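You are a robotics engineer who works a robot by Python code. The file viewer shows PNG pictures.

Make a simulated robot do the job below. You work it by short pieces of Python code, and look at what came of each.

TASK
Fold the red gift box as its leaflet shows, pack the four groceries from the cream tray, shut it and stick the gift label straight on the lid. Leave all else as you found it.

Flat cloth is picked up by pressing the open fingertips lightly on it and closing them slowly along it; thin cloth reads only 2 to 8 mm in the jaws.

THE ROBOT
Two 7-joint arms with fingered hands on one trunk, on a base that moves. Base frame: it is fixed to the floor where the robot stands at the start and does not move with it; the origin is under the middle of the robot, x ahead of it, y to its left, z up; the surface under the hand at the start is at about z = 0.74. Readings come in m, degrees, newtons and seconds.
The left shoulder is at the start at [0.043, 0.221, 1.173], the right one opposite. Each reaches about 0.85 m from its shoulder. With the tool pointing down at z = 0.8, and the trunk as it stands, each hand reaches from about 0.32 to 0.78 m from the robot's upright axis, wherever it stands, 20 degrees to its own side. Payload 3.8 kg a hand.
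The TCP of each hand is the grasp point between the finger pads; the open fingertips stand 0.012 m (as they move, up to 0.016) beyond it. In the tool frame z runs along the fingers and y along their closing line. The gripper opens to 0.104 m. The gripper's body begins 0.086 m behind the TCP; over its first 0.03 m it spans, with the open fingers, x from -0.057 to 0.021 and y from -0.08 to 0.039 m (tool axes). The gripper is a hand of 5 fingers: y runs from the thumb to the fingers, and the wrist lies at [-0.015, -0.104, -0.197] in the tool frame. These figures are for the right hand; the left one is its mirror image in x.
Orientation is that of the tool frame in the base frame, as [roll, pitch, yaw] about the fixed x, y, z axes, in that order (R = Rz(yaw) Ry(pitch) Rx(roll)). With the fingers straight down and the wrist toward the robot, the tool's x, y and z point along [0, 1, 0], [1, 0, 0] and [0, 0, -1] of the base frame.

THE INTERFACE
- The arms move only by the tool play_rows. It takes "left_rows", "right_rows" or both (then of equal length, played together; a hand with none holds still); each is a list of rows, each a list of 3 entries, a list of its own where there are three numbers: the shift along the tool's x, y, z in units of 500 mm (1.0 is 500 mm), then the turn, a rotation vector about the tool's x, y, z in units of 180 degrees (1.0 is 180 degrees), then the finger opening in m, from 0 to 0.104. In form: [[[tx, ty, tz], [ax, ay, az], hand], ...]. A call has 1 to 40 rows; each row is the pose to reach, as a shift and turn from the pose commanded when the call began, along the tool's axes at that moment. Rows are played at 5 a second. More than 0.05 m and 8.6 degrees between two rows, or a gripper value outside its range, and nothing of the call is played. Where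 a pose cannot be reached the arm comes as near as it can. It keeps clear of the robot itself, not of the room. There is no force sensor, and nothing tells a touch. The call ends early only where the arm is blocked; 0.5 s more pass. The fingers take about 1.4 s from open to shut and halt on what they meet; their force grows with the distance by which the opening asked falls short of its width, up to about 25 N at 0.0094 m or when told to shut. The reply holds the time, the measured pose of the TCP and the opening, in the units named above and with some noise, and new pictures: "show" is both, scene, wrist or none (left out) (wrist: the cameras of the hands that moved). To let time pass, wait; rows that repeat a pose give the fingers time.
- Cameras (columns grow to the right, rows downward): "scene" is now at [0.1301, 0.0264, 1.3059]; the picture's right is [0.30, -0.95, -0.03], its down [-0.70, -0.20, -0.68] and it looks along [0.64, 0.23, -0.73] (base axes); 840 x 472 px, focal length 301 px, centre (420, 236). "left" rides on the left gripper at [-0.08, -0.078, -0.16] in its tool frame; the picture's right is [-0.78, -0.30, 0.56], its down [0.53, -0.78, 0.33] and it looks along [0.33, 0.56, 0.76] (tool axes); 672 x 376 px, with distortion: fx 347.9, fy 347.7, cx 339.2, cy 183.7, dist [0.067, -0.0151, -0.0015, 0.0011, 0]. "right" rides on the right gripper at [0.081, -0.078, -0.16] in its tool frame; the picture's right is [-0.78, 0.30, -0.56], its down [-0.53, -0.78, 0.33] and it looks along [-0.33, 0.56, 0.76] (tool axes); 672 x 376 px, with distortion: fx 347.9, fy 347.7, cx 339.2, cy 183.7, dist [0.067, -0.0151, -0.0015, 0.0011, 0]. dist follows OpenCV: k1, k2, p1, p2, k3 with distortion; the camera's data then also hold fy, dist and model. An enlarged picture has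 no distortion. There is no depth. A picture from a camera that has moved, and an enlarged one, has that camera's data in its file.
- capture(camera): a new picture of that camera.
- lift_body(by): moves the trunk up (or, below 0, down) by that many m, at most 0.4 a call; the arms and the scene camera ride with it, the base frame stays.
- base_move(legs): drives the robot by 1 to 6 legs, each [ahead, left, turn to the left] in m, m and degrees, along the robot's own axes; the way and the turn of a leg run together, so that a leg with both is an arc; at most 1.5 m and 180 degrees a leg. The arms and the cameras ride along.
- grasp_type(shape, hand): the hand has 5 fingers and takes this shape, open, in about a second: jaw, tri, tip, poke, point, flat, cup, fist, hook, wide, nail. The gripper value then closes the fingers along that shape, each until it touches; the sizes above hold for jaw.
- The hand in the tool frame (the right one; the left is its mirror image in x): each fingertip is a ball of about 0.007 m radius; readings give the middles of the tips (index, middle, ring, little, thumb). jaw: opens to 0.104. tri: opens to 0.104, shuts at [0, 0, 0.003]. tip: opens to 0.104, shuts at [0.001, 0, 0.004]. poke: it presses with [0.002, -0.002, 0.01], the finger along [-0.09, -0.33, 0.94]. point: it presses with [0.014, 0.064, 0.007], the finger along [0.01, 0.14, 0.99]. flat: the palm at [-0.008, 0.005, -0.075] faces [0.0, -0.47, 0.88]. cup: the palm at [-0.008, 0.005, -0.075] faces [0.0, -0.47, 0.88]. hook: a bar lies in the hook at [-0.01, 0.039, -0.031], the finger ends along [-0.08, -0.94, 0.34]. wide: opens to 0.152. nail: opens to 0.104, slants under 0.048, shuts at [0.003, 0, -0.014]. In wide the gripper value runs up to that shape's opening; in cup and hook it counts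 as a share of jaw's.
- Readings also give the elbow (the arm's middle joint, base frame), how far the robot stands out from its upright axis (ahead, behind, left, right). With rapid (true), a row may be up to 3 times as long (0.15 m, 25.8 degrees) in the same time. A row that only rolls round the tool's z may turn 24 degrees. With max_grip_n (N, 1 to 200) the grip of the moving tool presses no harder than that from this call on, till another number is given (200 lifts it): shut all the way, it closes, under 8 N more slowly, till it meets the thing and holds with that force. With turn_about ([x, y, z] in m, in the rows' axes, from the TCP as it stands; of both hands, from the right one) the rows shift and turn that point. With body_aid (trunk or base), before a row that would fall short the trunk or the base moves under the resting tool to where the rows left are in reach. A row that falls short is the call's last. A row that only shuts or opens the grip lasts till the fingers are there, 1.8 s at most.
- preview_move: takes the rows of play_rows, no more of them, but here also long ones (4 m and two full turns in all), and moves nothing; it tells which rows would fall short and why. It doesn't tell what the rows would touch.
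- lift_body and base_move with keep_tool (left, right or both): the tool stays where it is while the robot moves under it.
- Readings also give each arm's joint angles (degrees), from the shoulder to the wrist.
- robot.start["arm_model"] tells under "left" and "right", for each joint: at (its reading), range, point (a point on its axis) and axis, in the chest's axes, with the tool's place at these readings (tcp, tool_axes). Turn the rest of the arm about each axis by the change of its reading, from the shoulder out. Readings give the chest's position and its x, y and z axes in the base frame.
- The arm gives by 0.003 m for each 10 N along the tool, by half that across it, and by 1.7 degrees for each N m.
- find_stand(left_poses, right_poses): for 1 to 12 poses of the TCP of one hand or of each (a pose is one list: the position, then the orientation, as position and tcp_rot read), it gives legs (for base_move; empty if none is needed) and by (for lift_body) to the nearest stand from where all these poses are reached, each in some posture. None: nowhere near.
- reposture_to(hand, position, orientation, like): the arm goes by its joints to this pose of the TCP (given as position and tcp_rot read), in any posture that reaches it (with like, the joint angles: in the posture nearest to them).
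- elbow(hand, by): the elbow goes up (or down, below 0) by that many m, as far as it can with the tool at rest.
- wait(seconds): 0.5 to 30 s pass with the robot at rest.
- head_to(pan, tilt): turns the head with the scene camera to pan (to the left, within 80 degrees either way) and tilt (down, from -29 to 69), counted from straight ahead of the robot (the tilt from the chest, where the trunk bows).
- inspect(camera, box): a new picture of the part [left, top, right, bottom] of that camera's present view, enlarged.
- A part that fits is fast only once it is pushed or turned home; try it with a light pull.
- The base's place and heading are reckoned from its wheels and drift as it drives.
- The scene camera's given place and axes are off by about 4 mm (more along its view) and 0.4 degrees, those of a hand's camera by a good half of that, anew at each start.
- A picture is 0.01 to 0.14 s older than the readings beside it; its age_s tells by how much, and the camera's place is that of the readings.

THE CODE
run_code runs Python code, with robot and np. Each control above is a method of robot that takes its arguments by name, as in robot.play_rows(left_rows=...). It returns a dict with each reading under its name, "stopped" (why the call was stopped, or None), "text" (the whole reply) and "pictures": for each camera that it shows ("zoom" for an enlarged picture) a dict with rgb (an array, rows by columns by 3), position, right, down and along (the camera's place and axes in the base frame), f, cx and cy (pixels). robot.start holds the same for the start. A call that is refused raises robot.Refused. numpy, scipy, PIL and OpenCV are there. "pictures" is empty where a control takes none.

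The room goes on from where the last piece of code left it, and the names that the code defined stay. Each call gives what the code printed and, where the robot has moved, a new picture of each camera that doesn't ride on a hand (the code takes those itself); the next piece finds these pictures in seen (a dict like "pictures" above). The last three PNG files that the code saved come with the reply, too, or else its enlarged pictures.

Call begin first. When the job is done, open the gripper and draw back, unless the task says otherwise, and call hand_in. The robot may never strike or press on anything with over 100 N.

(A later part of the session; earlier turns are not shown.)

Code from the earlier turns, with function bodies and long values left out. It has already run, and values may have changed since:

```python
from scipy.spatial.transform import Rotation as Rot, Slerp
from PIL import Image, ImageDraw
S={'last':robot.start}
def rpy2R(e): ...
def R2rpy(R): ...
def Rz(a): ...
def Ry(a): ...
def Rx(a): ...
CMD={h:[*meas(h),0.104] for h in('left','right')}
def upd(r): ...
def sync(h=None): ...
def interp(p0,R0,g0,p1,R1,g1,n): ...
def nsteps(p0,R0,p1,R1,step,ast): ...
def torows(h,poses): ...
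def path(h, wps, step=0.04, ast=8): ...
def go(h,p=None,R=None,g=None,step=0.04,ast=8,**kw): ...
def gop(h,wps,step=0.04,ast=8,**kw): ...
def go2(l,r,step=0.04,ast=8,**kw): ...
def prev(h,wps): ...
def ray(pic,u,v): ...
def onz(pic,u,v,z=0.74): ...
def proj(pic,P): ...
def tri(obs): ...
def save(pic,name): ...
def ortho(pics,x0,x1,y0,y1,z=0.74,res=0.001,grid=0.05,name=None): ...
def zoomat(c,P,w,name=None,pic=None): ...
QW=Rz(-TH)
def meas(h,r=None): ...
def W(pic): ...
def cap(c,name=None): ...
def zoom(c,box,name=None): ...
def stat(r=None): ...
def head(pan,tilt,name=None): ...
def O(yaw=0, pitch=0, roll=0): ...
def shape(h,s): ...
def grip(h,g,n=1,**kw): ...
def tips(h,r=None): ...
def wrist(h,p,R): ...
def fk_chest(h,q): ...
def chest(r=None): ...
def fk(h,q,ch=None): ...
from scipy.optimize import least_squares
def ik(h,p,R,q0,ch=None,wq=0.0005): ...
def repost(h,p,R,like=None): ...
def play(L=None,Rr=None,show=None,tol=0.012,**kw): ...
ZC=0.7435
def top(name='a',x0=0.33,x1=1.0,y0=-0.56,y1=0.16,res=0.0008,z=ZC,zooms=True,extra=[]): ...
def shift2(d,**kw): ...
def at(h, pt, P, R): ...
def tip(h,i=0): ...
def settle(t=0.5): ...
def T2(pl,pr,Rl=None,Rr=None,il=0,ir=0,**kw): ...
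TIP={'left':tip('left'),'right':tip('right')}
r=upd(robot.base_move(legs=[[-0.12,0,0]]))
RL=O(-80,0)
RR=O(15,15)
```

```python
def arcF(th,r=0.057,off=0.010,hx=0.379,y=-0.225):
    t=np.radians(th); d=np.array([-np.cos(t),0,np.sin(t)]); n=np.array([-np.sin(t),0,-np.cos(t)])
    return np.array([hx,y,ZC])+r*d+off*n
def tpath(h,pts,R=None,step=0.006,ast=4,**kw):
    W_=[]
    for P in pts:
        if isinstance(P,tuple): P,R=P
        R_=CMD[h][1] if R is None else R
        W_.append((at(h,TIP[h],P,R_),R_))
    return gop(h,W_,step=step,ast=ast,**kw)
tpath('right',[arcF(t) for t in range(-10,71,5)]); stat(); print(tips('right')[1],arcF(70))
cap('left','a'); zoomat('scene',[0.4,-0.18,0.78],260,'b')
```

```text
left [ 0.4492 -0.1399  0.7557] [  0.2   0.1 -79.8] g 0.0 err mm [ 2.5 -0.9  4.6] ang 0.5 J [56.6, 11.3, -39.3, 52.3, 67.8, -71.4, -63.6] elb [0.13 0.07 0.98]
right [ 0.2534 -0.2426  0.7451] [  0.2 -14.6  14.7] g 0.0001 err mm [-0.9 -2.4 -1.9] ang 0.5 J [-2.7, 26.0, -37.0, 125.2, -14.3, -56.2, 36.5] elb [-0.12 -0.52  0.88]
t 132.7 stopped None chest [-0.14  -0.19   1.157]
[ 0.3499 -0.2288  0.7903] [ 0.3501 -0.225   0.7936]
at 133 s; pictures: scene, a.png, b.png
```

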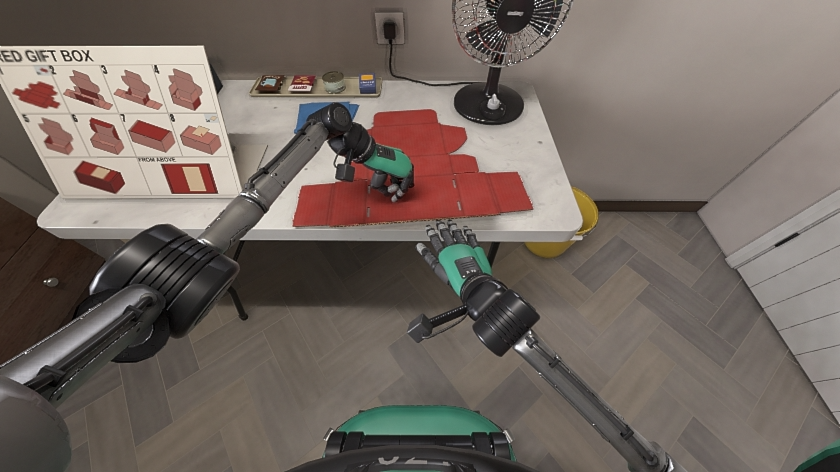

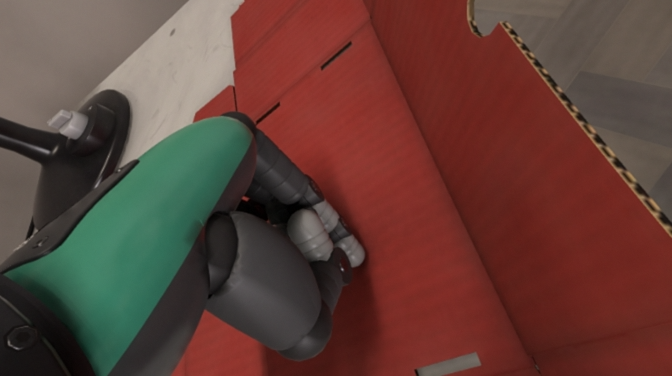

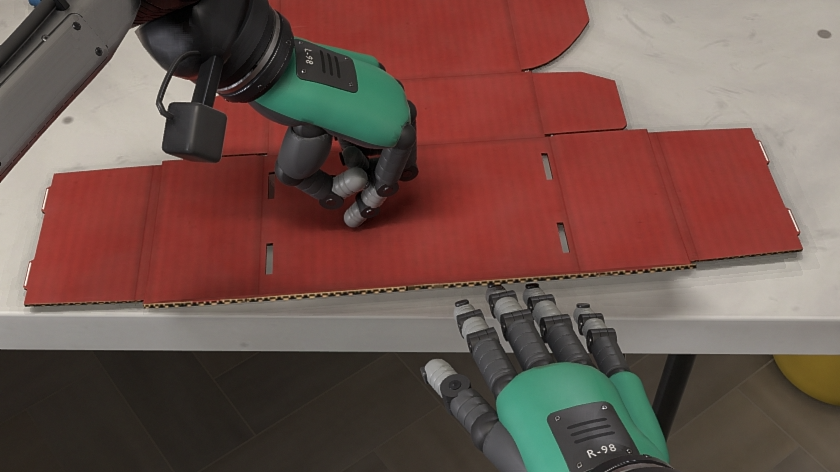

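```python
print(tips('left')[0])
cap('right','c')
tpath('right',[[0.31,-0.225,0.765],[0.27,-0.24,0.76]]); settle(1); stat(); print(tips('left')[0])
top('b',x0=0.28,x1=0.85); cap('right','a')
```

```text
[ 0.4437 -0.1338  0.7566]
left [ 0.4465 -0.14    0.7526] [ -0.3   0.2 -80. ] g 0.0 err mm [-0.2 -1.   1.5] ang 0.1 J [56.3, 11.3, -39.4, 52.1, 67.8, -71.3, -63.7] elb [0.13 0.07 0.98]
right [ 0.1758 -0.2573  0.7141] [  0.2 -15.   15.1] g 0.0001 err mm [ 1.6 -2.1  0.7] ang 0.1 J [-19.1, 31.2, -36.8, 129.3, -28.4, -47.2, 45.3] elb [-0.19 -0.55  0.91]
t 137.8 stopped None chest [-0.14  -0.19   1.157]
[ 0.4428 -0.1376  0.7497]
at 138 s; pictures: scene, c.png, b.png, a.png
```

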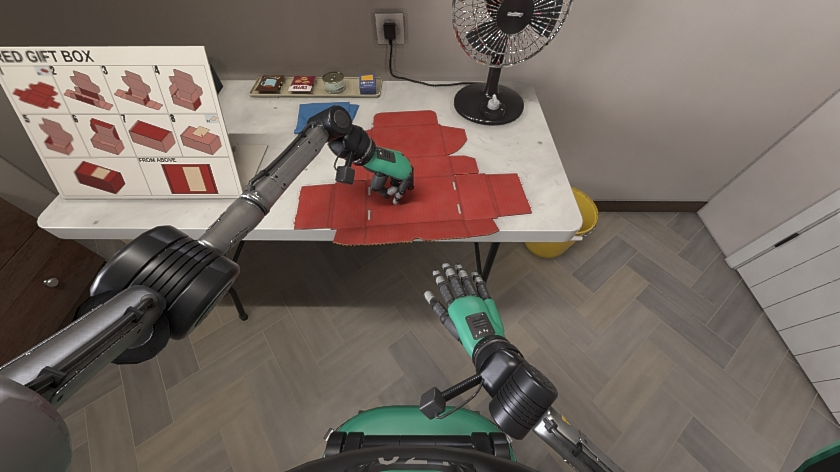

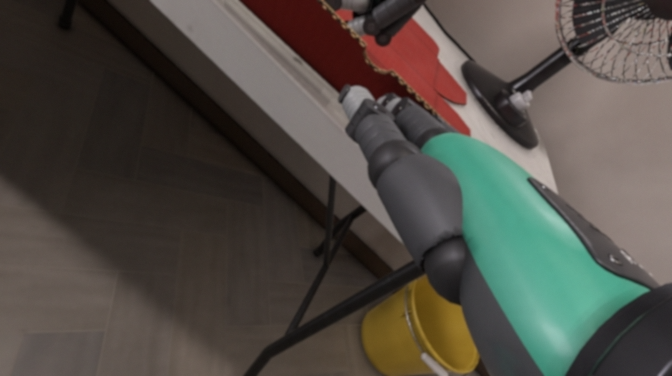

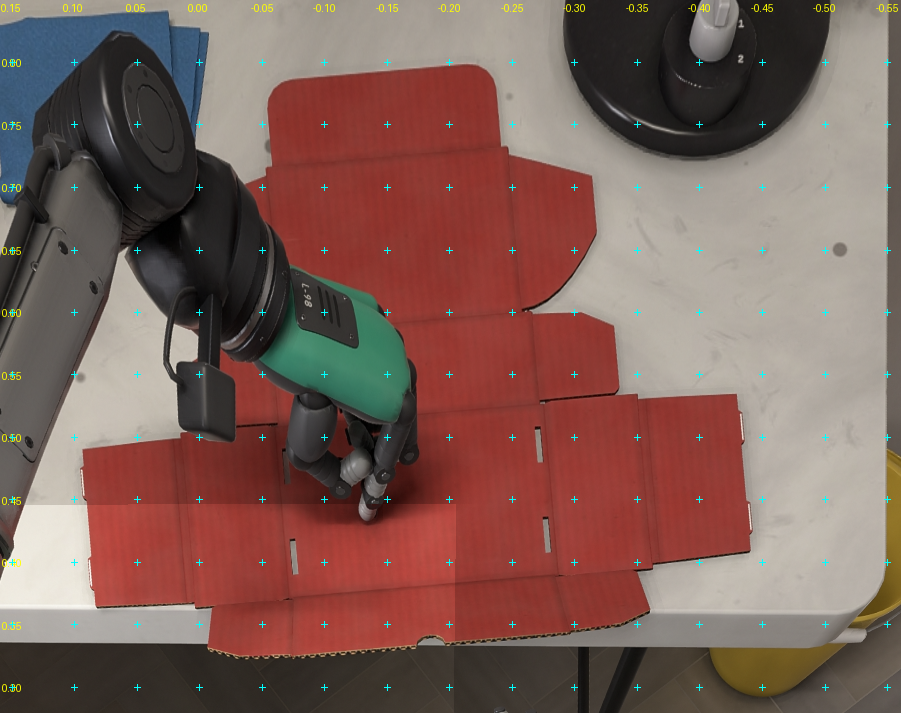

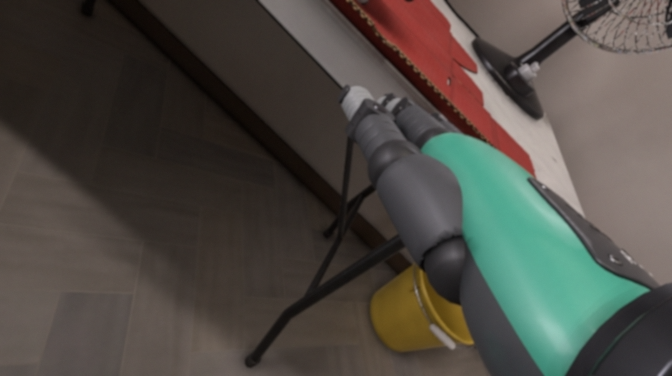

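```python
B=dict(x=0.447,y=-0.174,z=ZC,yaw=5.0,pitch=0,roll=0,F=25,K=0,FL=0,FR=0,KL=0,KR=0,SL=0,SR=0,PL=0,PR=0,IL=0,IR=0,lid=0,tuck=0,WL=0,WR=0)
HW=0.0685;HL=0.108
def child(fr,o,d,ang):
    # fr=(origin,ex,ey,n). o: hinge point in the parent's xy, d: outward direction in the parent's xy. child: ex outward, ey = n x ex
    O_,ex,ey,n=fr; p=O_+o[0]*ex+o[1]*ey; dd=d[0]*ex+d[1]*ey; t=np.radians(ang)
    e1=dd*np.cos(t)+n*np.sin(t); n1=n*np.cos(t)-dd*np.sin(t)
    return (p,e1,np.cross(n1,e1),n1)
def frames(b):
    R=Rz(b['yaw'])@Ry(b['pitch'])@Rx(b['roll']); f={'base':(np.array([b['x'],b['y'],b['z']]),R[:,0],R[:,1],R[:,2])}
    f['F']=child(f['base'],(-HW,0),(-1,0),b['F']); f['K']=child(f['base'],(HW,0),(1,0),b['K'])
    f['lid']=child(f['K'],(0.075,0),(1,0),b['lid']); f['tuck']=child(f['lid'],(0.134,0),(1,0),b['tuck'])
    for s,n in((1,'L'),(-1,'R')):
        f['F'+n]=child(f['F'],(0,-s*0.1045),(0,-s),b['F'+n]); f['K'+n]=child(f['K'],(0,s*0.1045),(0,s),b['K'+n])
        f['W'+n]=child(f['lid'],(0,s*0.096),(0,s),b['W'+n])
        f['S'+n]=child(f['base'],(0,s*HL),(0,s),b['S'+n]); f['P'+n]=child(f['S'+n],(0.076,0),(1,0),b['P'+n]); f['I'+n]=child(f['P'+n],(0.007,0),(1,0),b['I'+n])
    return f
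def rect(l,w0,w1=None):
    w1=w0 if w1 is None else w1; return [(0,-w0),(l,-w1),(l,w1),(0,w0)]
ear=[(0,0.003),(0.065,0.003),(0.065,0.058),(0.04,0.070),(0,0.072)]
wing=[(0,0.002),(0.02,0.008),(0.045,0.03),(0.067,0.058),(0.067,0.105),(0,0.127)]
mir=lambda P:[(a,-b) for a,b in P]
POLY={'base':[(-HW,-HL),(HW,-HL),(HW,HL),(-HW,HL)],'F':rect(0.075,0.1045),'K':rect(0.075,0.1045),'lid':rect(0.134,0.097),'tuck':[(0,-0.092),(0.05,-0.092),(0.067,-0.075),(0.067,0.075),(0.05,0.092),(0,0.092)],
 'FL':ear,'FR':mir(ear),'KL':mir(ear),'KR':ear,'WL':mir(wing),'WR':wing}
for n in'LR': POLY['S'+n]=rect(0.076,0.070); POLY['P'+n]=rect(0.007,0.066); POLY['I'+n]=rect(0.073,0.066,0.062)
def pt(name,a,b_=0,c=0,b=None):
    O_,ex,ey,n=frames(b or B)[name]; return O_+a*ex+b_*ey+c*n
def overlay(pic,name=None,b=None,scale=1,pts=None):
    b=b or B; f=frames(b); im=Image.fromarray(pic['rgb']); 
    if scale!=1: im=im.resize((int(im.width*scale),int(im.height*scale)),Image.BICUBIC)
    d=ImageDraw.Draw(im)
    for k,P in POLY.items():
        O_,ex,ey,n=f[k]; Q=np.array([O_+a*ex+c*ey for a,c in P+P[:1]])
        Q=np.concatenate([np.linspace(Q[i],Q[i+1],5) for i in range(len(Q)-1)])
        c=(Q-pic['position']); zc=c@pic['along']; ok=(zc>0.02)&(np.linalg.norm(c,axis=1)<2.2*zc)
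        uv=(proj(pic,Q)+0.5)*scale-0.5
        for i in range(len(Q)-1):
            if ok[i] and ok[i+1]: d.line([*uv[i],*uv[i+1]],fill=(0,255,0),width=1)
    if pts is not None:
        for u,v in (proj(pic,pts)+0.5)*scale-0.5: d.ellipse([u-3,v-3,u+3,v+3],outline=(255,255,0))
    if name: im.save(name+'.png')
    return im
def fit(obs,keys,b=None,apply=True):
    # obs: (pic,u,v,panel,a,b[,c])
    b=dict(b or B)
    sc=[0.001 if k in('x','y','z') else 1 for k in keys]
    def f(x):
        bb=dict(b); bb.update({k:v*s for k,v,s in zip(keys,x,sc)}); e=[]
        for o in obs:
            P=pt(o[3],*o[4:],b=bb); c,d=ray(o[0],o[1],o[2]); v=P-c; e+=list((v-(v@d)*d)*1000)
        return np.array(e)
    s=least_squares(f,[b[k]/c for k,c in zip(keys,sc)]); res={k:round(float(v*c),4) for k,v,c in zip(keys,s.x,sc)}
    print(res,'resid mm',np.round(np.linalg.norm(s.fun.reshape(-1,3),axis=1),1))
    if apply: B.update(res)
    return res
zs=zoomat('scene',[0.45,-0.18,0.76],280); overlay(zs,'a'); save(zs,'b'); wl=cap('left'); overlay(wl,'c')
```

```text
at 138 s; pictures: a.png, b.png, c.png
```

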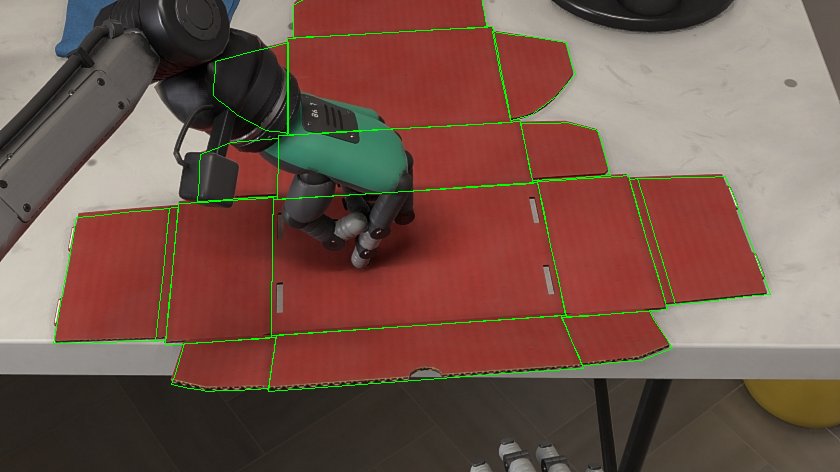

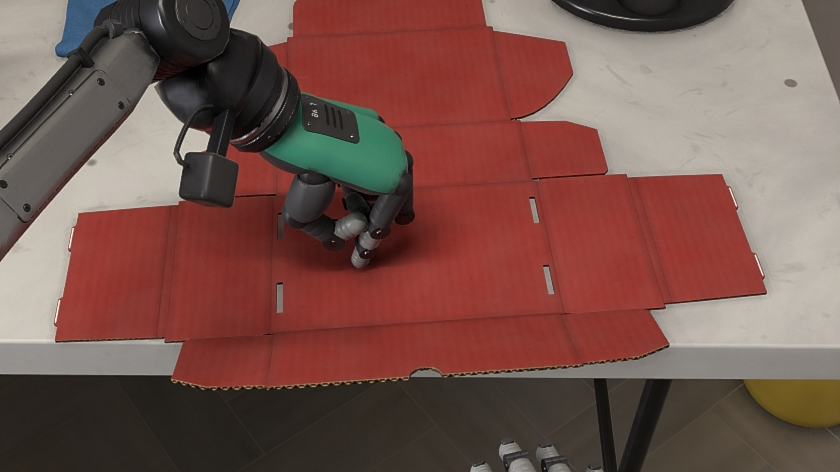

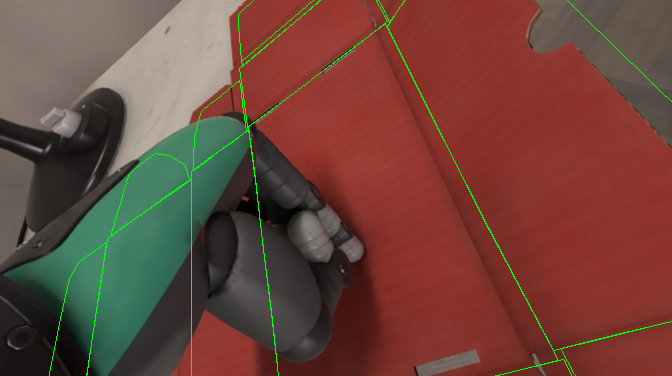

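```python
def avgtips(h,n=4):
    T=[];
    for i in range(n):
        r=upd(robot.wait(seconds=0.5)); T.append(tips(h))
    return np.mean(T,0)
def circ(pic,P,rad=0.007,name=None):
    im=Image.fromarray(pic['rgb']); d=ImageDraw.Draw(im)
    for p in np.atleast_2d(P):
        u,v=proj(pic,p)[0]; rr=rad*pic['f']/((p-pic['position'])@pic['along'])
        d.ellipse([u-rr,v-rr,u+rr,v+rr],outline=(255,255,0))
    if name: im.save(name+'.png')
    return im
TL=avgtips('left'); TR=avgtips('right',2)
circ(zoomat('scene',TL[0],70),TL,name='a'); circ(zoomat('scene',TR[0],90),TR,name='b'); circ(zoomat('left',TL[0],200),TL,name='c')
```

```text
at 141 s; pictures: scene, a.png, b.png, c.png
```

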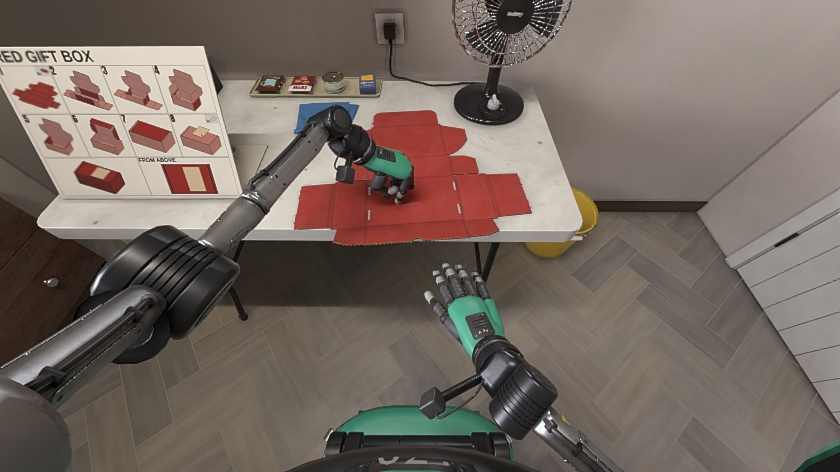

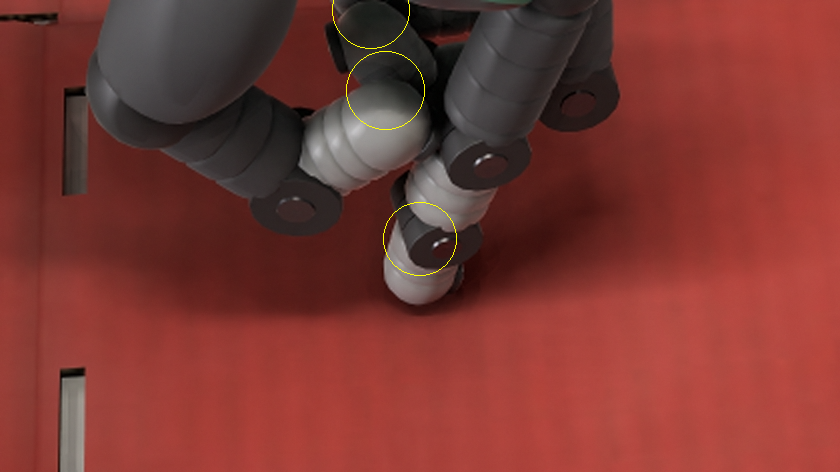

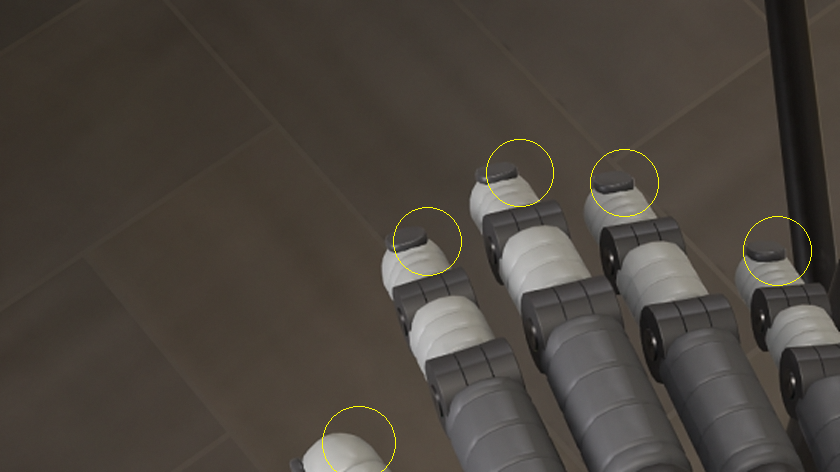

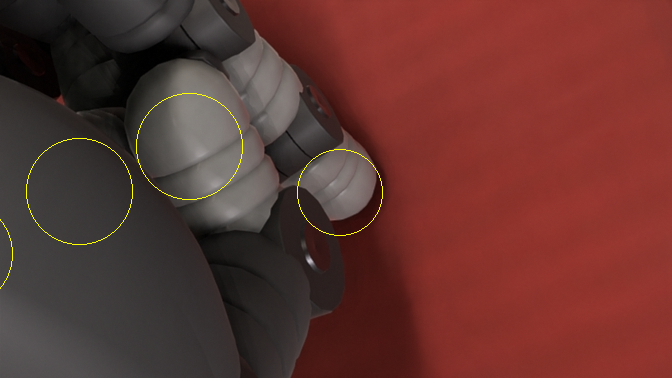

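```python
CAL={'scene':np.array([0.0015,-0.0055,0,0,0,0]),'left':np.array([0.0005,0.0025,0,0,0,0]),'right':np.zeros(6)}
def W(pic,c='scene'):
    q=dict(pic)
    if 'raw' not in q:
        q['raw']={k:(np.array(pic[k]) if pic.get('W') else QW@np.array(pic[k])) for k in('position','right','down','along')}; q['cam']=c
    r=q['raw']; A=np.stack([r['right'],r['down'],r['along']],1); k=CAL[q['cam']]
    A2=A@Rot.from_rotvec(k[3:]).as_matrix()
    q['position']=r['position']+A@k[:3]; q['right'],q['down'],q['along']=A2.T; q['W']=True
    return q
def cap(c,name=None):
    p=W(robot.capture(camera=c)['pictures'][c],c)
    if name: save(p,name)
    return p
def zoom(c,box,name=None):
    p=W(robot.inspect(camera=c,box=[int(b) for b in box])['pictures']['zoom'],c)
    if name: save(p,name)
    return p
circ(zoomat('right',TR[4],200),TR,name='a')
zs=zoomat('scene',[0.45,-0.18,0.76],280)
zs0=zs; save(zs,'b')
B.update(x=0.4545,y=-0.1755); overlay(zs,'b'); overlay(cap('left'),'c')
```

```text
at 141 s; pictures: a.png, b.png, c.png
```

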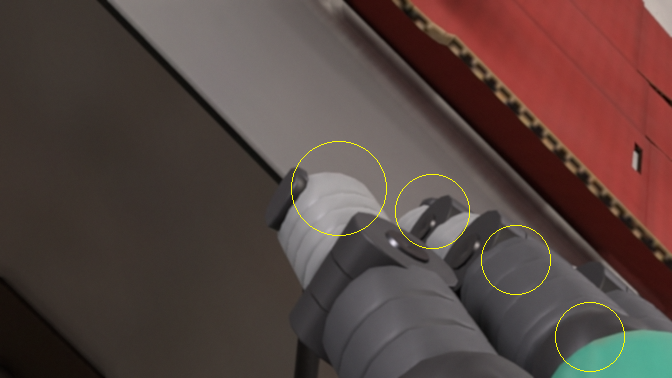

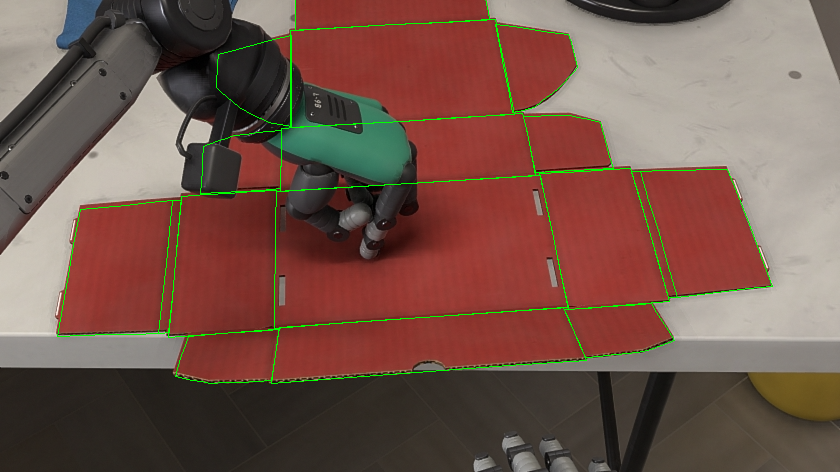

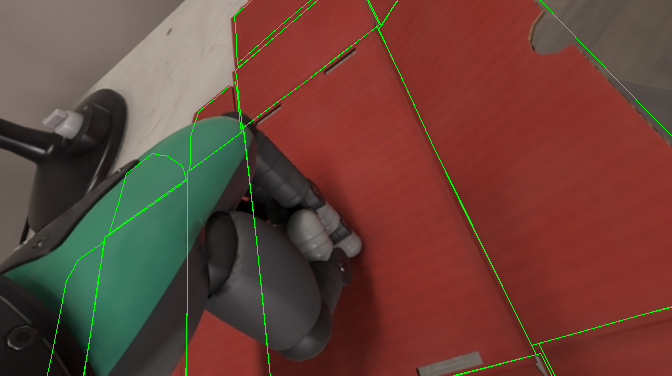

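```python
CAL['right']=np.array([0.0004,-0.004,0,0,0,0])
go('left',CMD['left'][0]+[0,0,0.045]); shape('left','jaw'); grip('left',0.085,3); sync('left')
RL=O(-85,0); pH=pt('base',-0.005,0.012)
go('left',pH+[0,0,0.03],RL); settle(); sync('left')
go('left',[pH[0],pH[1],0.746],step=0.008); stat(); print(tips('left'))
def arcP(name,th,r,v,off=0.010):
    b=dict(B); b[name]=th; return pt(name,r,v,-off,b=b)
RR=O(12,15)
tpath('right',[(arcP('F',0,0.085,0.025),RR),arcP('F',10,0.057,0.025)],step=0.015)
tpath('right',[arcP('F',t,0.057,0.025) for t in range(15,91,5)]); stat(); print(tips('right')[1],arcP('F',90,0.057,0.025))
B['F']=90
overlay(cap('left'),'a'); overlay(zoomat('scene',[0.43,-0.18,0.78],260),'b'); overlay(cap('right'),'c')
```

```text
jaw 0.0937 [[-0.0057, 0.0573, 0.0039], [0.0115, 0.052, 0.0041], [0.0267, 0.0514, 0.002], [0.0427, 0.0493, -0.0152], [-0.0007, -0.0587, 0.0018]]
left [ 0.4501 -0.1652  0.753 ] [  0.7  -0.6 -85.1] g 0.0837 err mm [ 1.7 -1.2  7. ] ang 0.6 J [59.8, 6.0, -39.6, 43.7, 68.6, -71.7, -70.8] elb [0.14 0.04 0.99]
right [ 0.1749 -0.2563  0.7138] [  0.2 -15.   15.1] g 0.0001 err mm [ 0.7 -1.2  0.4] ang 0.1 J [-19.1, 31.2, -36.8, 129.2, -28.4, -47.1, 45.3] elb [-0.19 -0.55  0.91]
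t 147.1 stopped None chest [-0.141 -0.19   1.158]
[[ 0.449  -0.2155  0.7494]
 [ 0.4643 -0.2114  0.7501]
 [ 0.481  -0.2128  0.7529]
 [ 0.4957 -0.2079  0.7682]
 [ 0.4456 -0.1128  0.7495]]
left [ 0.4494 -0.1671  0.7528] [  0.7  -0.8 -84.9] g 0.0844 err mm [ 0.9 -3.1  6.8] ang 0.8 J [59.8, 6.2, -39.5, 44.3, 68.5, -71.7, -70.4] elb [0.15 0.04 0.99]
right [ 0.2818 -0.2183  0.7543] [ -0.1 -15.1  12.2] g 0.0001 err mm [-0.2 -1.   0.4] ang 0.2 J [1.9, 17.6, -37.7, 119.9, -17.3, -59.4, 34.9] elb [-0.1  -0.48  0.86]
t 153.4 stopped None chest [-0.141 -0.19   1.157]
[ 0.3801 -0.2085  0.8049] [ 0.3785 -0.2072  0.8005]
at 153 s; pictures: scene, a.png, b.png, c.png
```

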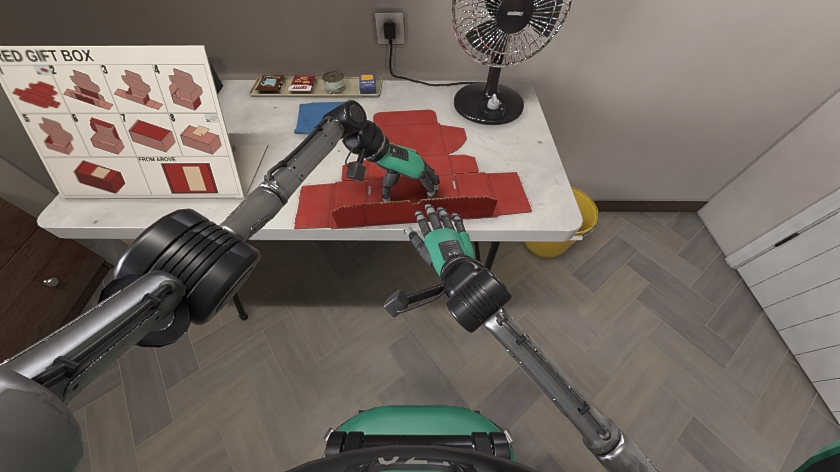

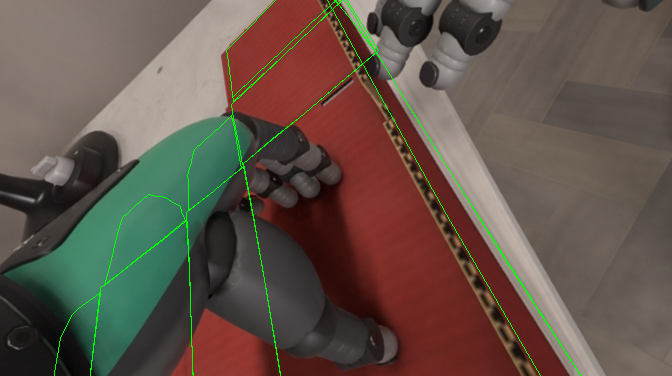

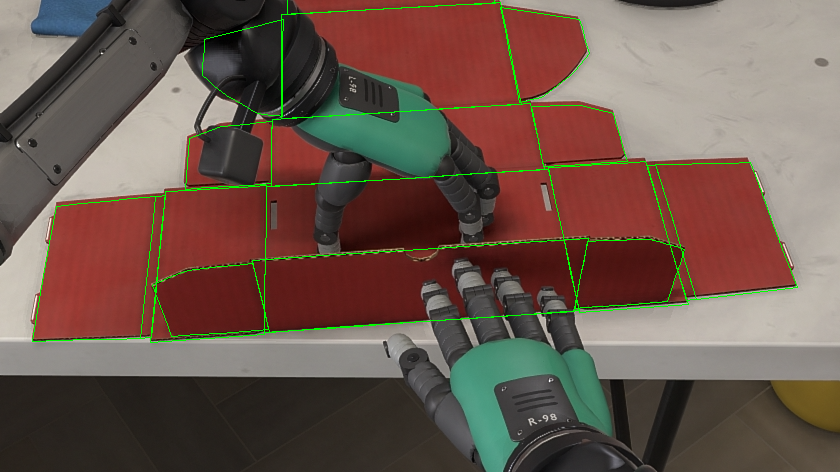

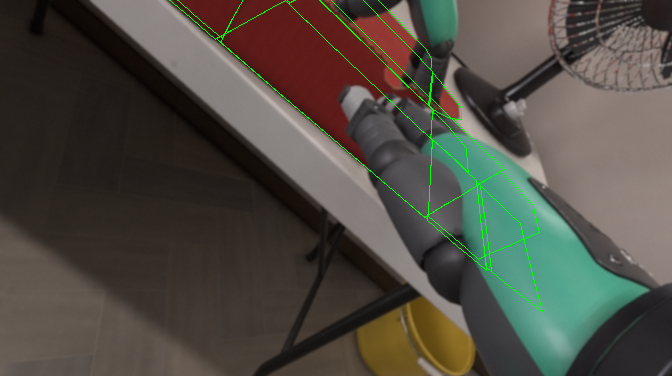

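```python
tpath('right',[arcP('F',t,0.052,0.025) for t in range(95,119,4)]+[arcP('F',118,0.052,0.025)]); 
B['F']=120; overlay(cap('left'),'a')
tpath('right',[arcP('F',90,0.055,0.025),arcP('F',90,0.055,0.025,0.06)]); settle(1.5); stat()
B['F']=90
wl=cap('left'); overlay(wl,'b'); overlay(zoomat('scene',[0.43,-0.18,0.78],260),'c')
```

```text
left [ 0.4494 -0.167   0.7528] [  0.7  -0.6 -85. ] g 0.0847 err mm [ 0.9 -3.   6.8] ang 0.6 J [59.8, 6.1, -39.5, 43.8, 68.6, -71.6, -70.7] elb [0.15 0.04 0.99]
right [ 0.2328 -0.222   0.7524] [ -0.2 -15.3  12.2] g 0.0001 err mm [ 0.5 -0.3  0.5] ang 0.4 J [-6.8, 20.7, -39.2, 126.6, -23.6, -58.5, 38.0] elb [-0.15 -0.5   0.88]
t 160.3 stopped None chest [-0.14  -0.189  1.157]
at 160 s; pictures: scene, a.png, b.png, c.png
```

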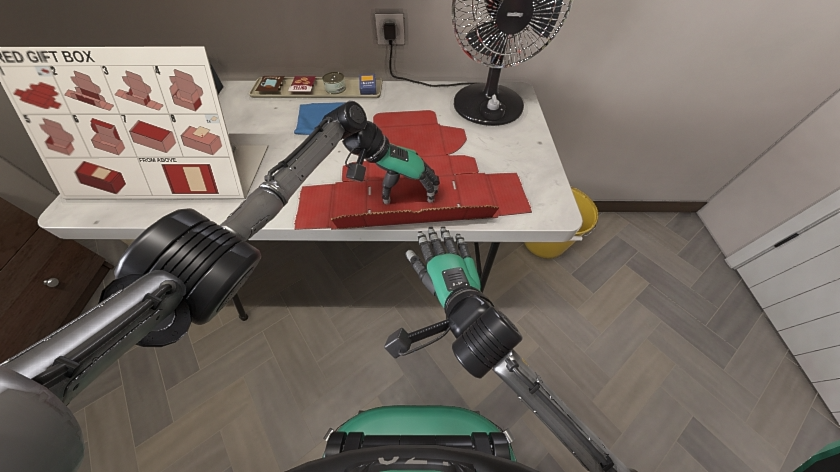

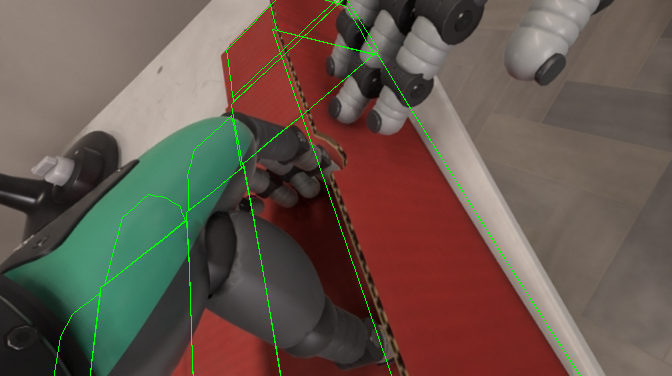

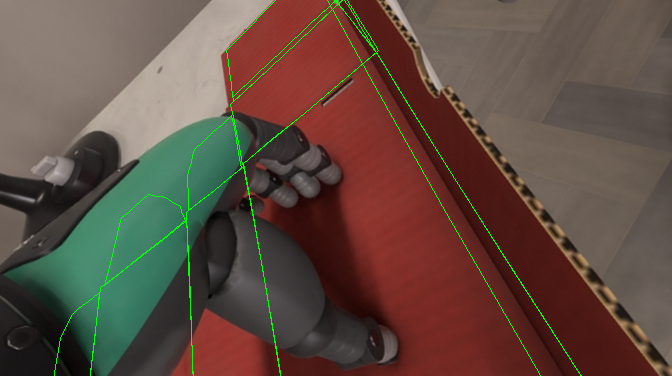

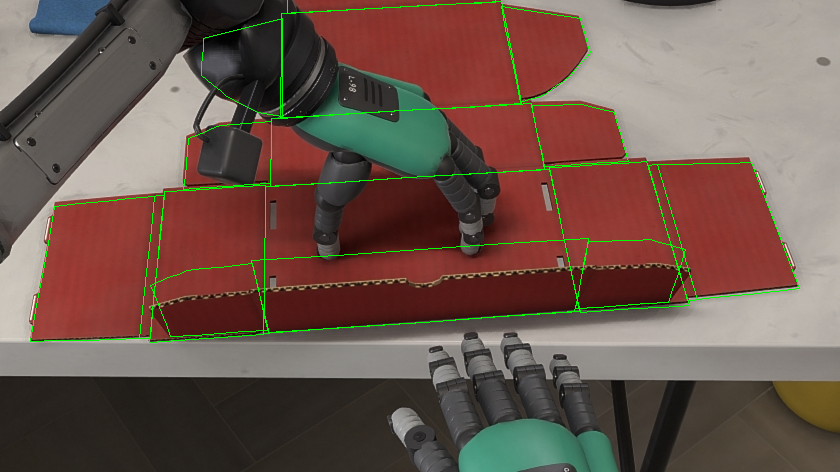

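```python
zs=zoomat('scene',[0.43,-0.18,0.78],260)
fit([(zs,254,289,'F',0.075,-0.1045),(zs,585,267,'F',0.075,0.1045)],['F'])
overlay(wl,'b')
```

```text
{'F': 74.609} resid mm [1.5 5.5]
at 160 s; pictures: b.png
```

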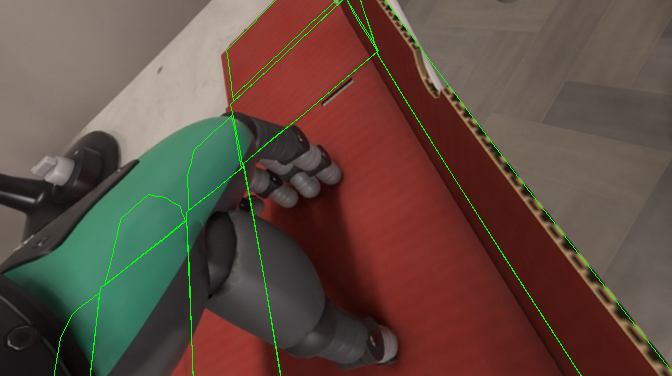

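```python
pH=pt('base',0.028,0.02)
go('left',CMD['left'][0]+[0,0,0.025]); go('left',pH+[0,0,0.03]); go('left',[pH[0],pH[1],0.746],step=0.008)
tpath('right',[arcP('F',75,0.055,0.025,0.02)],step=0.015)
tpath('right',[arcP('F',t,0.052,0.025) for t in list(range(80,141,5))+[142,142,142,142]]); stat()
B['F']=140; overlay(cap('left'),'a')
tpath('right',[arcP('F',t,0.052,0.025) for t in(130,115,100,90)]+[arcP('F',90,0.055,0.025,0.06)],step=0.012); settle(1.5)
B['F']=90
wl=cap('left'); overlay(wl,'b'); zs=zoomat('scene',[0.43,-0.18,0.78],260); overlay(zs,'c')
```

```text
left [ 0.4794 -0.1539  0.7548] [  0.5  -0.6 -84.9] g 0.0865 err mm [-1.2 -0.8  8.8] ang 0.5 J [74.0, -3.9, -36.5, 11.0, 71.6, -68.7, -86.8] elb [ 0.18 -0.01  1.06]
right [ 0.3272 -0.2135  0.7393] [ -0.1 -16.2  12.3] g 0.0001 err mm [ 0.5 -0.1  2.5] ang 1.2 J [8.1, 15.1, -37.1, 110.2, -15.4, -54.7, 34.6] elb [-0.08 -0.47  0.87]
t 168.9 stopped None chest [-0.141 -0.19   1.158]
at 173 s; pictures: scene, a.png, b.png, c.png
```

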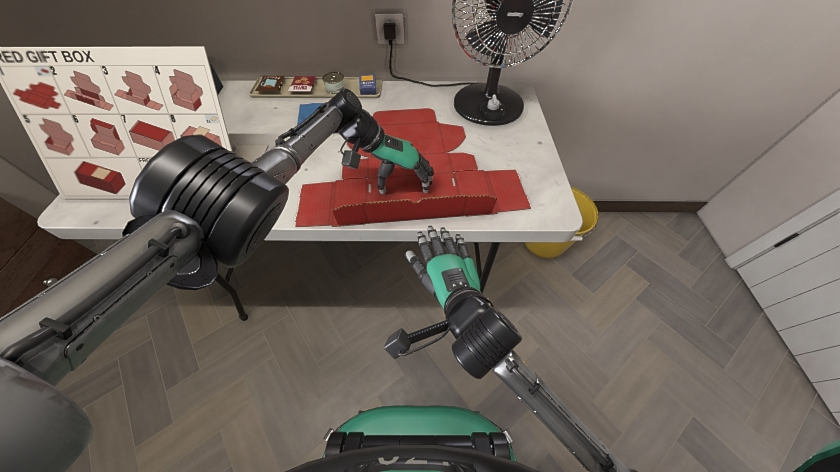

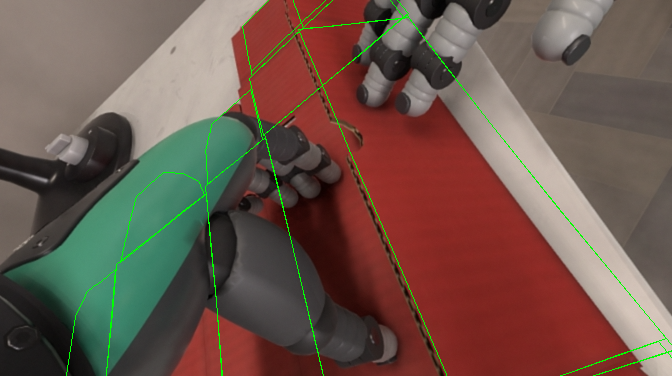

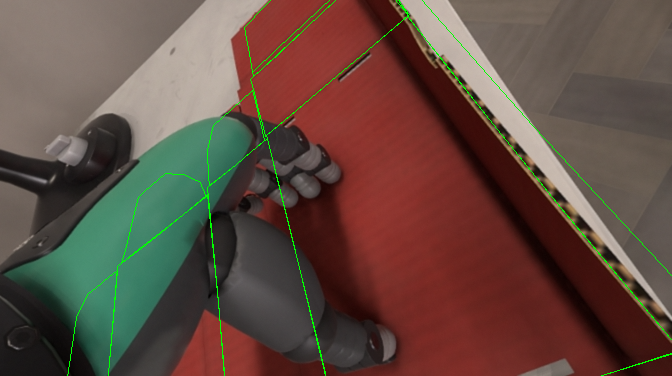

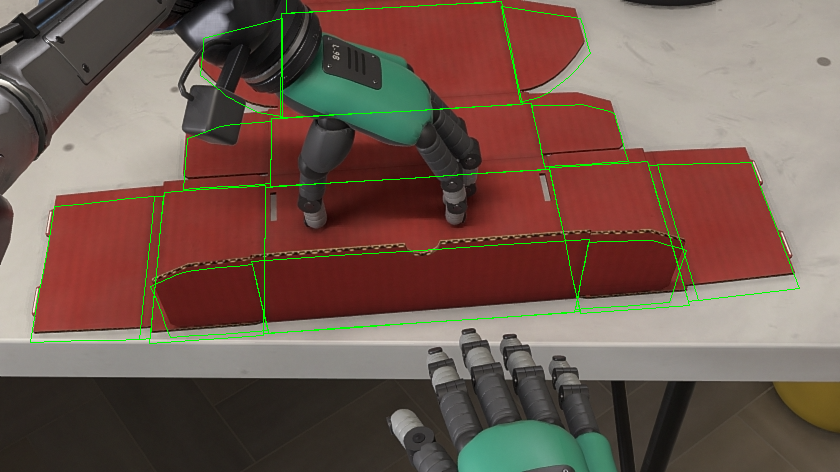

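```python
go2((CMD['left'][0]+[-0.03,0.02,0.12],),(CMD['right'][0]+[-0.02,-0.03,0.05],))
go2(([0.36,0.02,0.90],O(-20)),([0.25,-0.50,0.88],O(15,5))); settle(); sync(); stat()
zs=zoomat('scene',[0.52,-0.17,0.76],330); B.update(x=0.4625,y=-0.174,yaw=5.6,F=87); overlay(zs,'a'); save(zs,'b')
```

```text
left [ 0.4178 -0.083   0.8836] [  0.1  -0.1 -63.5] g 0.0863 err mm [  57.8 -103.   -16.4] ang 43.5 J [50.1, 25.3, -29.4, 87.5, 62.2, -82.7, -32.9] elb [0.1  0.14 0.97]
right [ 0.2236 -0.3083  0.8188] [ -0.2 -12.5  12.6] g 0.0001 err mm [-26.4 191.7 -61.2] ang 7.9 J [-11.6, 35.0, -23.4, 143.7, -3.0, -65.6, 32.5] elb [-0.16 -0.57  0.91]
t 175.8 stopped None chest [-0.139 -0.189  1.158]
clock: 175.8
left_position: [0.4253, 0.0228, 0.8836]
left_tcp_rot: [179.9, -0.1, 40.8]
left_grip_width: 0.0863
left_shape: jaw
left_fingertips: [[-0.0063, 0.0497, 0.0042], [0.0104, 0.0499, 0.004], [0.0267, 0.0501, 0.001], [0.043, 0.0495, -0.0151], [-0.0006, -0.0504, 0.0028]]
left_joint angles: [50.1
Traceback (most recent call last):
  File "code42", line 3, in <module>
    go2(([0.36,0.02,0.90],O(-20)),([0.25,-0.50,0.88],O(15,5))); settle(); sync(); stat()
    ~~~^^^^^^^^^^^^^^^^^^^^^^^^^^^^^^^^^^^^^^^^^^^^^^^^^^^^^^^
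  File "code2", line 74, in go2
    return play(interp(*CMD['left'],*T['left'],n),interp(*CMD['right'],*T['right'],n),**kw)
  File "code18", line 21, in play
    stat(); print(r['text'][:300]); raise RuntimeError('%s off by %.1f mm %.1f deg'%(h,e*1000,a))
                                    ^^^^^^^^^^^^^^^^^^^^^^^^^^^^^^^^^^^^^^^^^^^^^^^^^^^^^^^^^^^^^
RuntimeError: left off by 119.2 mm 43.5 deg
at 176 s; pictures: scene
```

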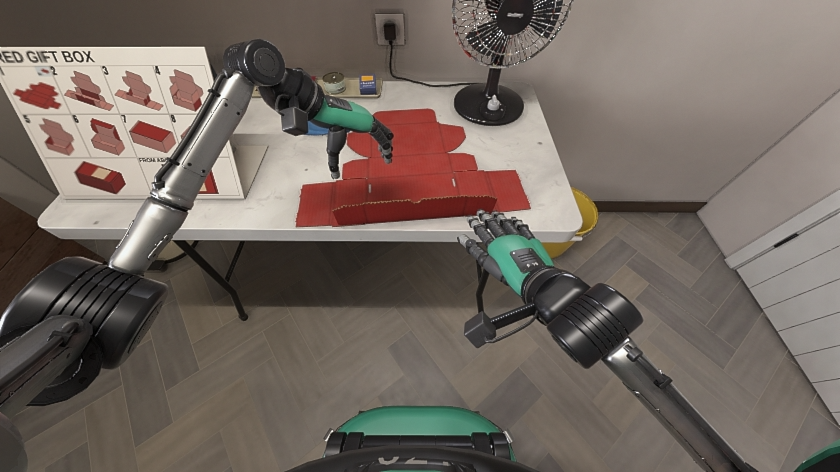

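```python
sync()
_play2=play
def play(L=None,Rr=None,show=None,check=True,**kw):
    if check:
        a={}
        for h,P in(('left',L),('right',Rr)):
            if P:
                idx=np.unique(np.round(np.linspace(0,len(P)-1,min(len(P),40))).astype(int))
                a[h+'_rows']=torows(h,[P[i] for i in idx])
        t=robot.preview_move(**a)['text']
        if 'every row is in reach' not in t: raise RuntimeError('preview: '+t)
    return _play2(L,Rr,show,**kw)
go('right',[0.25,-0.42,0.80],O(15,8))
go2(([0.36,0.02,0.90],O(-20)),([0.30,-0.56,0.84],O(15,5))); settle(); sync(); stat()
zs=zoomat('scene',[0.52,-0.17,0.76],330); B.update(x=0.4625,y=-0.174,yaw=5.6,F=87); overlay(zs,'a'); save(zs,'b')
```

```text
left [0.3614 0.0191 0.9008] [  0.   -0.2 -19.9] g 0.0863 err mm [0. 0. 0.] ang 0.0 J [29.5, 40.3, -16.0, 117.5, 42.9, -83.5, 12.2] elb [0.01 0.22 0.95]
right [ 0.299  -0.5603  0.8411] [-0.2 -5.3 15.1] g 0.0001 err mm [0. 0. 0.] ang 0.0 J [-26.1, 66.7, 22.6, 118.9, 63.6, -45.8, 4.4] elb [-0.14 -0.68  1.05]
t 179.1 stopped None chest [-0.139 -0.189  1.159]
at 179 s; pictures: scene, a.png, b.png
```

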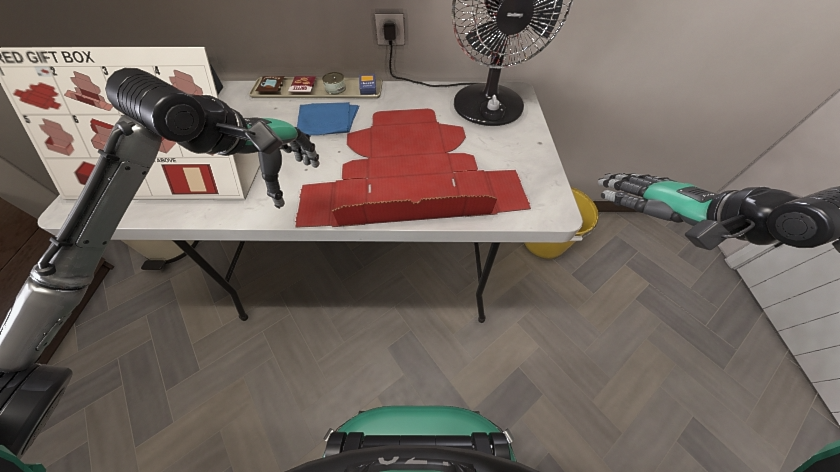

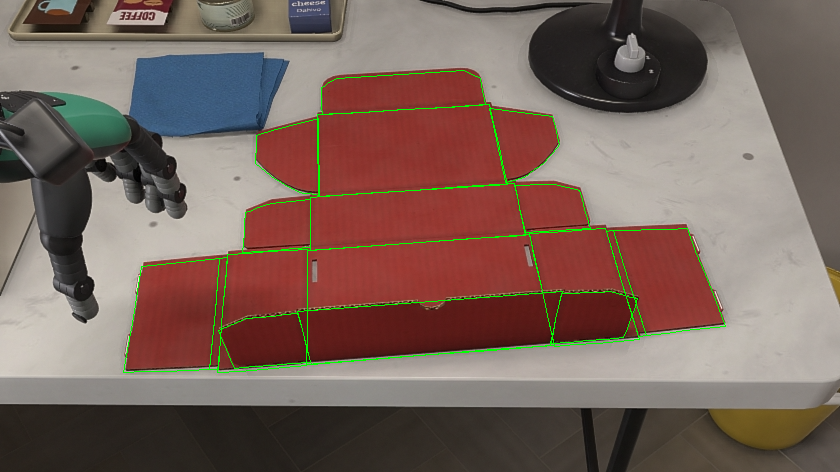

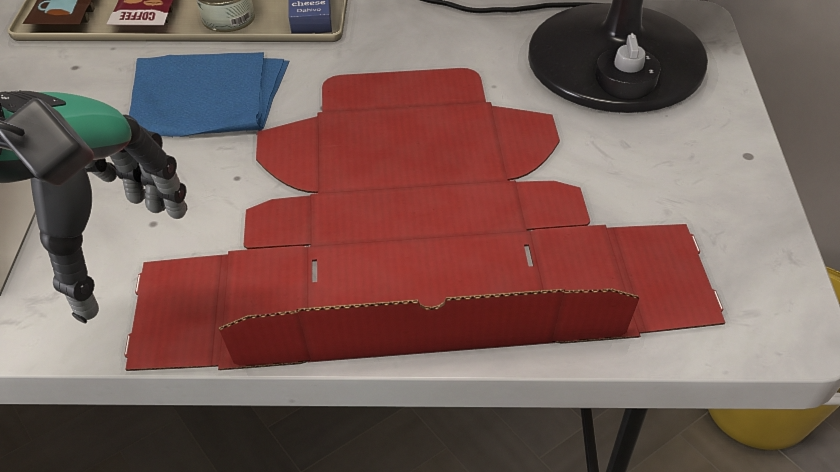

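```python
B.update(x=0.4635,F=86)
pG=pt('F',0.05,0.02,-0.0015); RL=O(B['yaw'],0); print(pG)
gop('left',[(pG+[0,0,0.07],RL,0.04)]); settle(); sync('left')
go('left',pG,RL,step=0.015); grip('left',0.0,2); settle(); stat(); print(tips('left'))
def Bpose(b=None):
    b=b or B; return np.array([b['x'],b['y'],b['z']]),Rz(b['yaw'])
def attach(h):
    c,Rb=Bpose(); S['att']=(h,Rb.T@(CMD[h][0]-c),Rb.T@CMD[h][1])
def carry(wps,step=0.012,ast=3,**kw):
    h,p,R=S['att']; P=[]; cur=np.array([B['x'],B['y'],B['z'],B['yaw']])
    for w in wps:
        w=np.array(w,float); n=max(1,int(np.ceil(abs(w[3]-cur[3])/ast)),int(np.ceil(np.linalg.norm(w[:3]-cur[:3])/step)))
        for i in range(1,n+1):
            q=cur+(w-cur)*i/n; P.append((q[:3]+Rz(q[3])@p,Rz(q[3])@R,CMD[h][2]))
        cur=w
    r=play(L=P,**kw) if h=='left' else play(Rr=P,**kw)
    B.update(x=cur[0],y=cur[1],z=cur[2],yaw=cur[3]); return r
attach('left')
carry([[0.44,-0.175,ZC+0.002,0],[0.43,-0.14,ZC+0.002,-35]]); stat()
overlay(zoomat('scene',[0.52,-0.22,0.76],400),'a')
```

```text
[ 0.3923 -0.2011  0.7933]
left [ 0.3918 -0.1985  0.7934] [-0.2 -0.2  5.3] g 0.0 err mm [-0.5  2.5  0.1] ang 0.4 J [44.3, 10.5, -53.4, 91.7, 3.9, -85.4, 57.6] elb [0.09 0.06 0.93]
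right [ 0.2992 -0.5605  0.8409] [-0.2 -5.3 15.1] g 0.0001 err mm [ 0.3 -0.2 -0.2] ang 0.0 J [-26.1, 66.7, 22.8, 119.0, 63.6, -46.0, 4.4] elb [-0.14 -0.68  1.05]
t 185.7 stopped None chest [-0.141 -0.189  1.157]
[[ 0.3991 -0.202   0.7895]
 [ 0.3967 -0.1874  0.7901]
 [ 0.393  -0.1716  0.7933]
 [ 0.3914 -0.1545  0.8049]
 [ 0.3851 -0.2004  0.7904]]
left [ 0.3585 -0.1118  0.7949] [  0.4   0.  -34.9] g 0.0 err mm [ 0.2  2.4 -0.4] ang 0.4 J [40.7, 37.4, -48.8, 106.8, 39.1, -63.9, 15.8] elb [0.05 0.19 0.96]
right [ 0.2993 -0.5603  0.8409] [-0.2 -5.3 15.1] g 0.0001 err mm [ 0.3  0.  -0.2] ang 0.0 J [-26.0, 66.7, 22.7, 119.0, 63.6, -45.9, 4.4] elb [-0.14 -0.68  1.05]
t 189.4 stopped None chest [-0.141 -0.189  1.158]
at 189 s; pictures: scene, a.png
```

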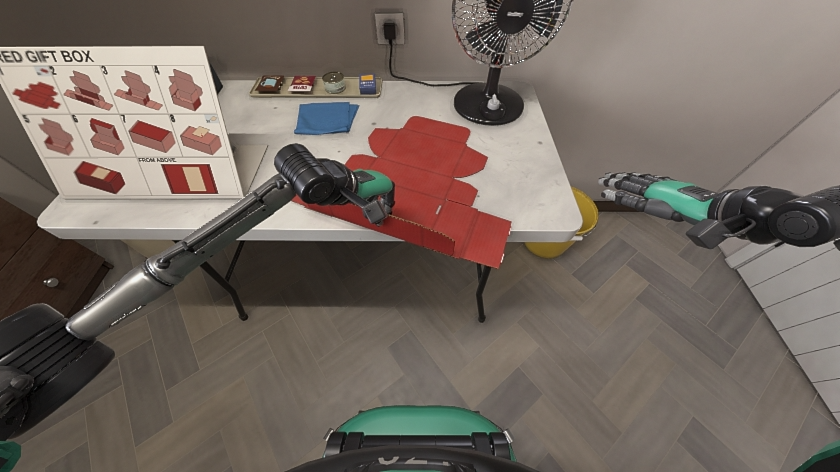

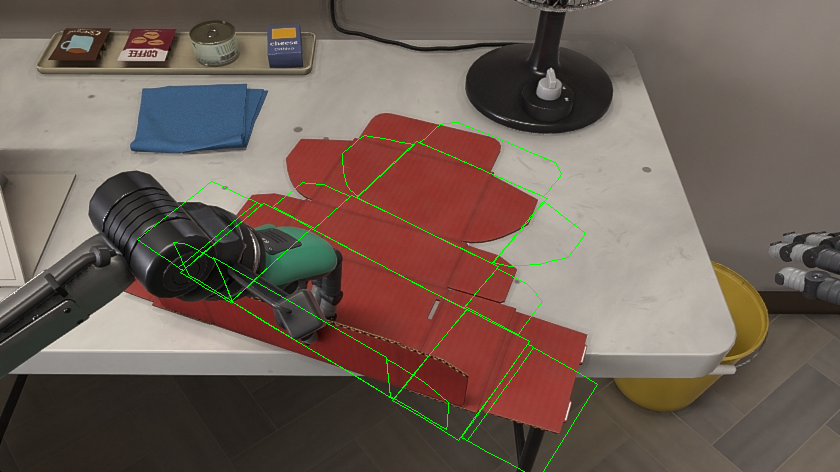

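```python
zs=zoomat('scene',[0.52,-0.22,0.76],400)
fit([(zs,587,335,'IR',0.073,0.062),(zs,561,431,'IR',0.073,-0.062),(zs,299,139,'WL',0.067,-0.105)],['x','y','yaw'])
attach('left')
carry([[0.425,-0.14,ZC+0.002,-50],[0.425,-0.14,ZC+0.002,-92]]); stat()
zs=zoomat('scene',[0.42,-0.22,0.76],440); overlay(zs,'a')
```

```text
{'x': 0.4289, 'y': -0.1238, 'yaw': -21.1656} resid mm [0.8 1.  0.7]
left [ 0.41   -0.0694  0.7949] [   0.2    0.  -106.1] g 0.0 err mm [-0.9  0.8 -0.4] ang 0.3 J [63.9, 23.8, -51.9, 56.2, 89.2, -86.2, -85.6] elb [0.14 0.13 1.01]
right [ 0.2993 -0.5605  0.8408] [-0.2 -5.3 15.1] g 0.0001 err mm [ 0.4 -0.2 -0.3] ang 0.0 J [-26.0, 66.7, 22.7, 119.0, 63.6, -45.9, 4.4] elb [-0.14 -0.68  1.05]
t 194.6 stopped None chest [-0.141 -0.189  1.158]
at 195 s; pictures: scene, a.png
```

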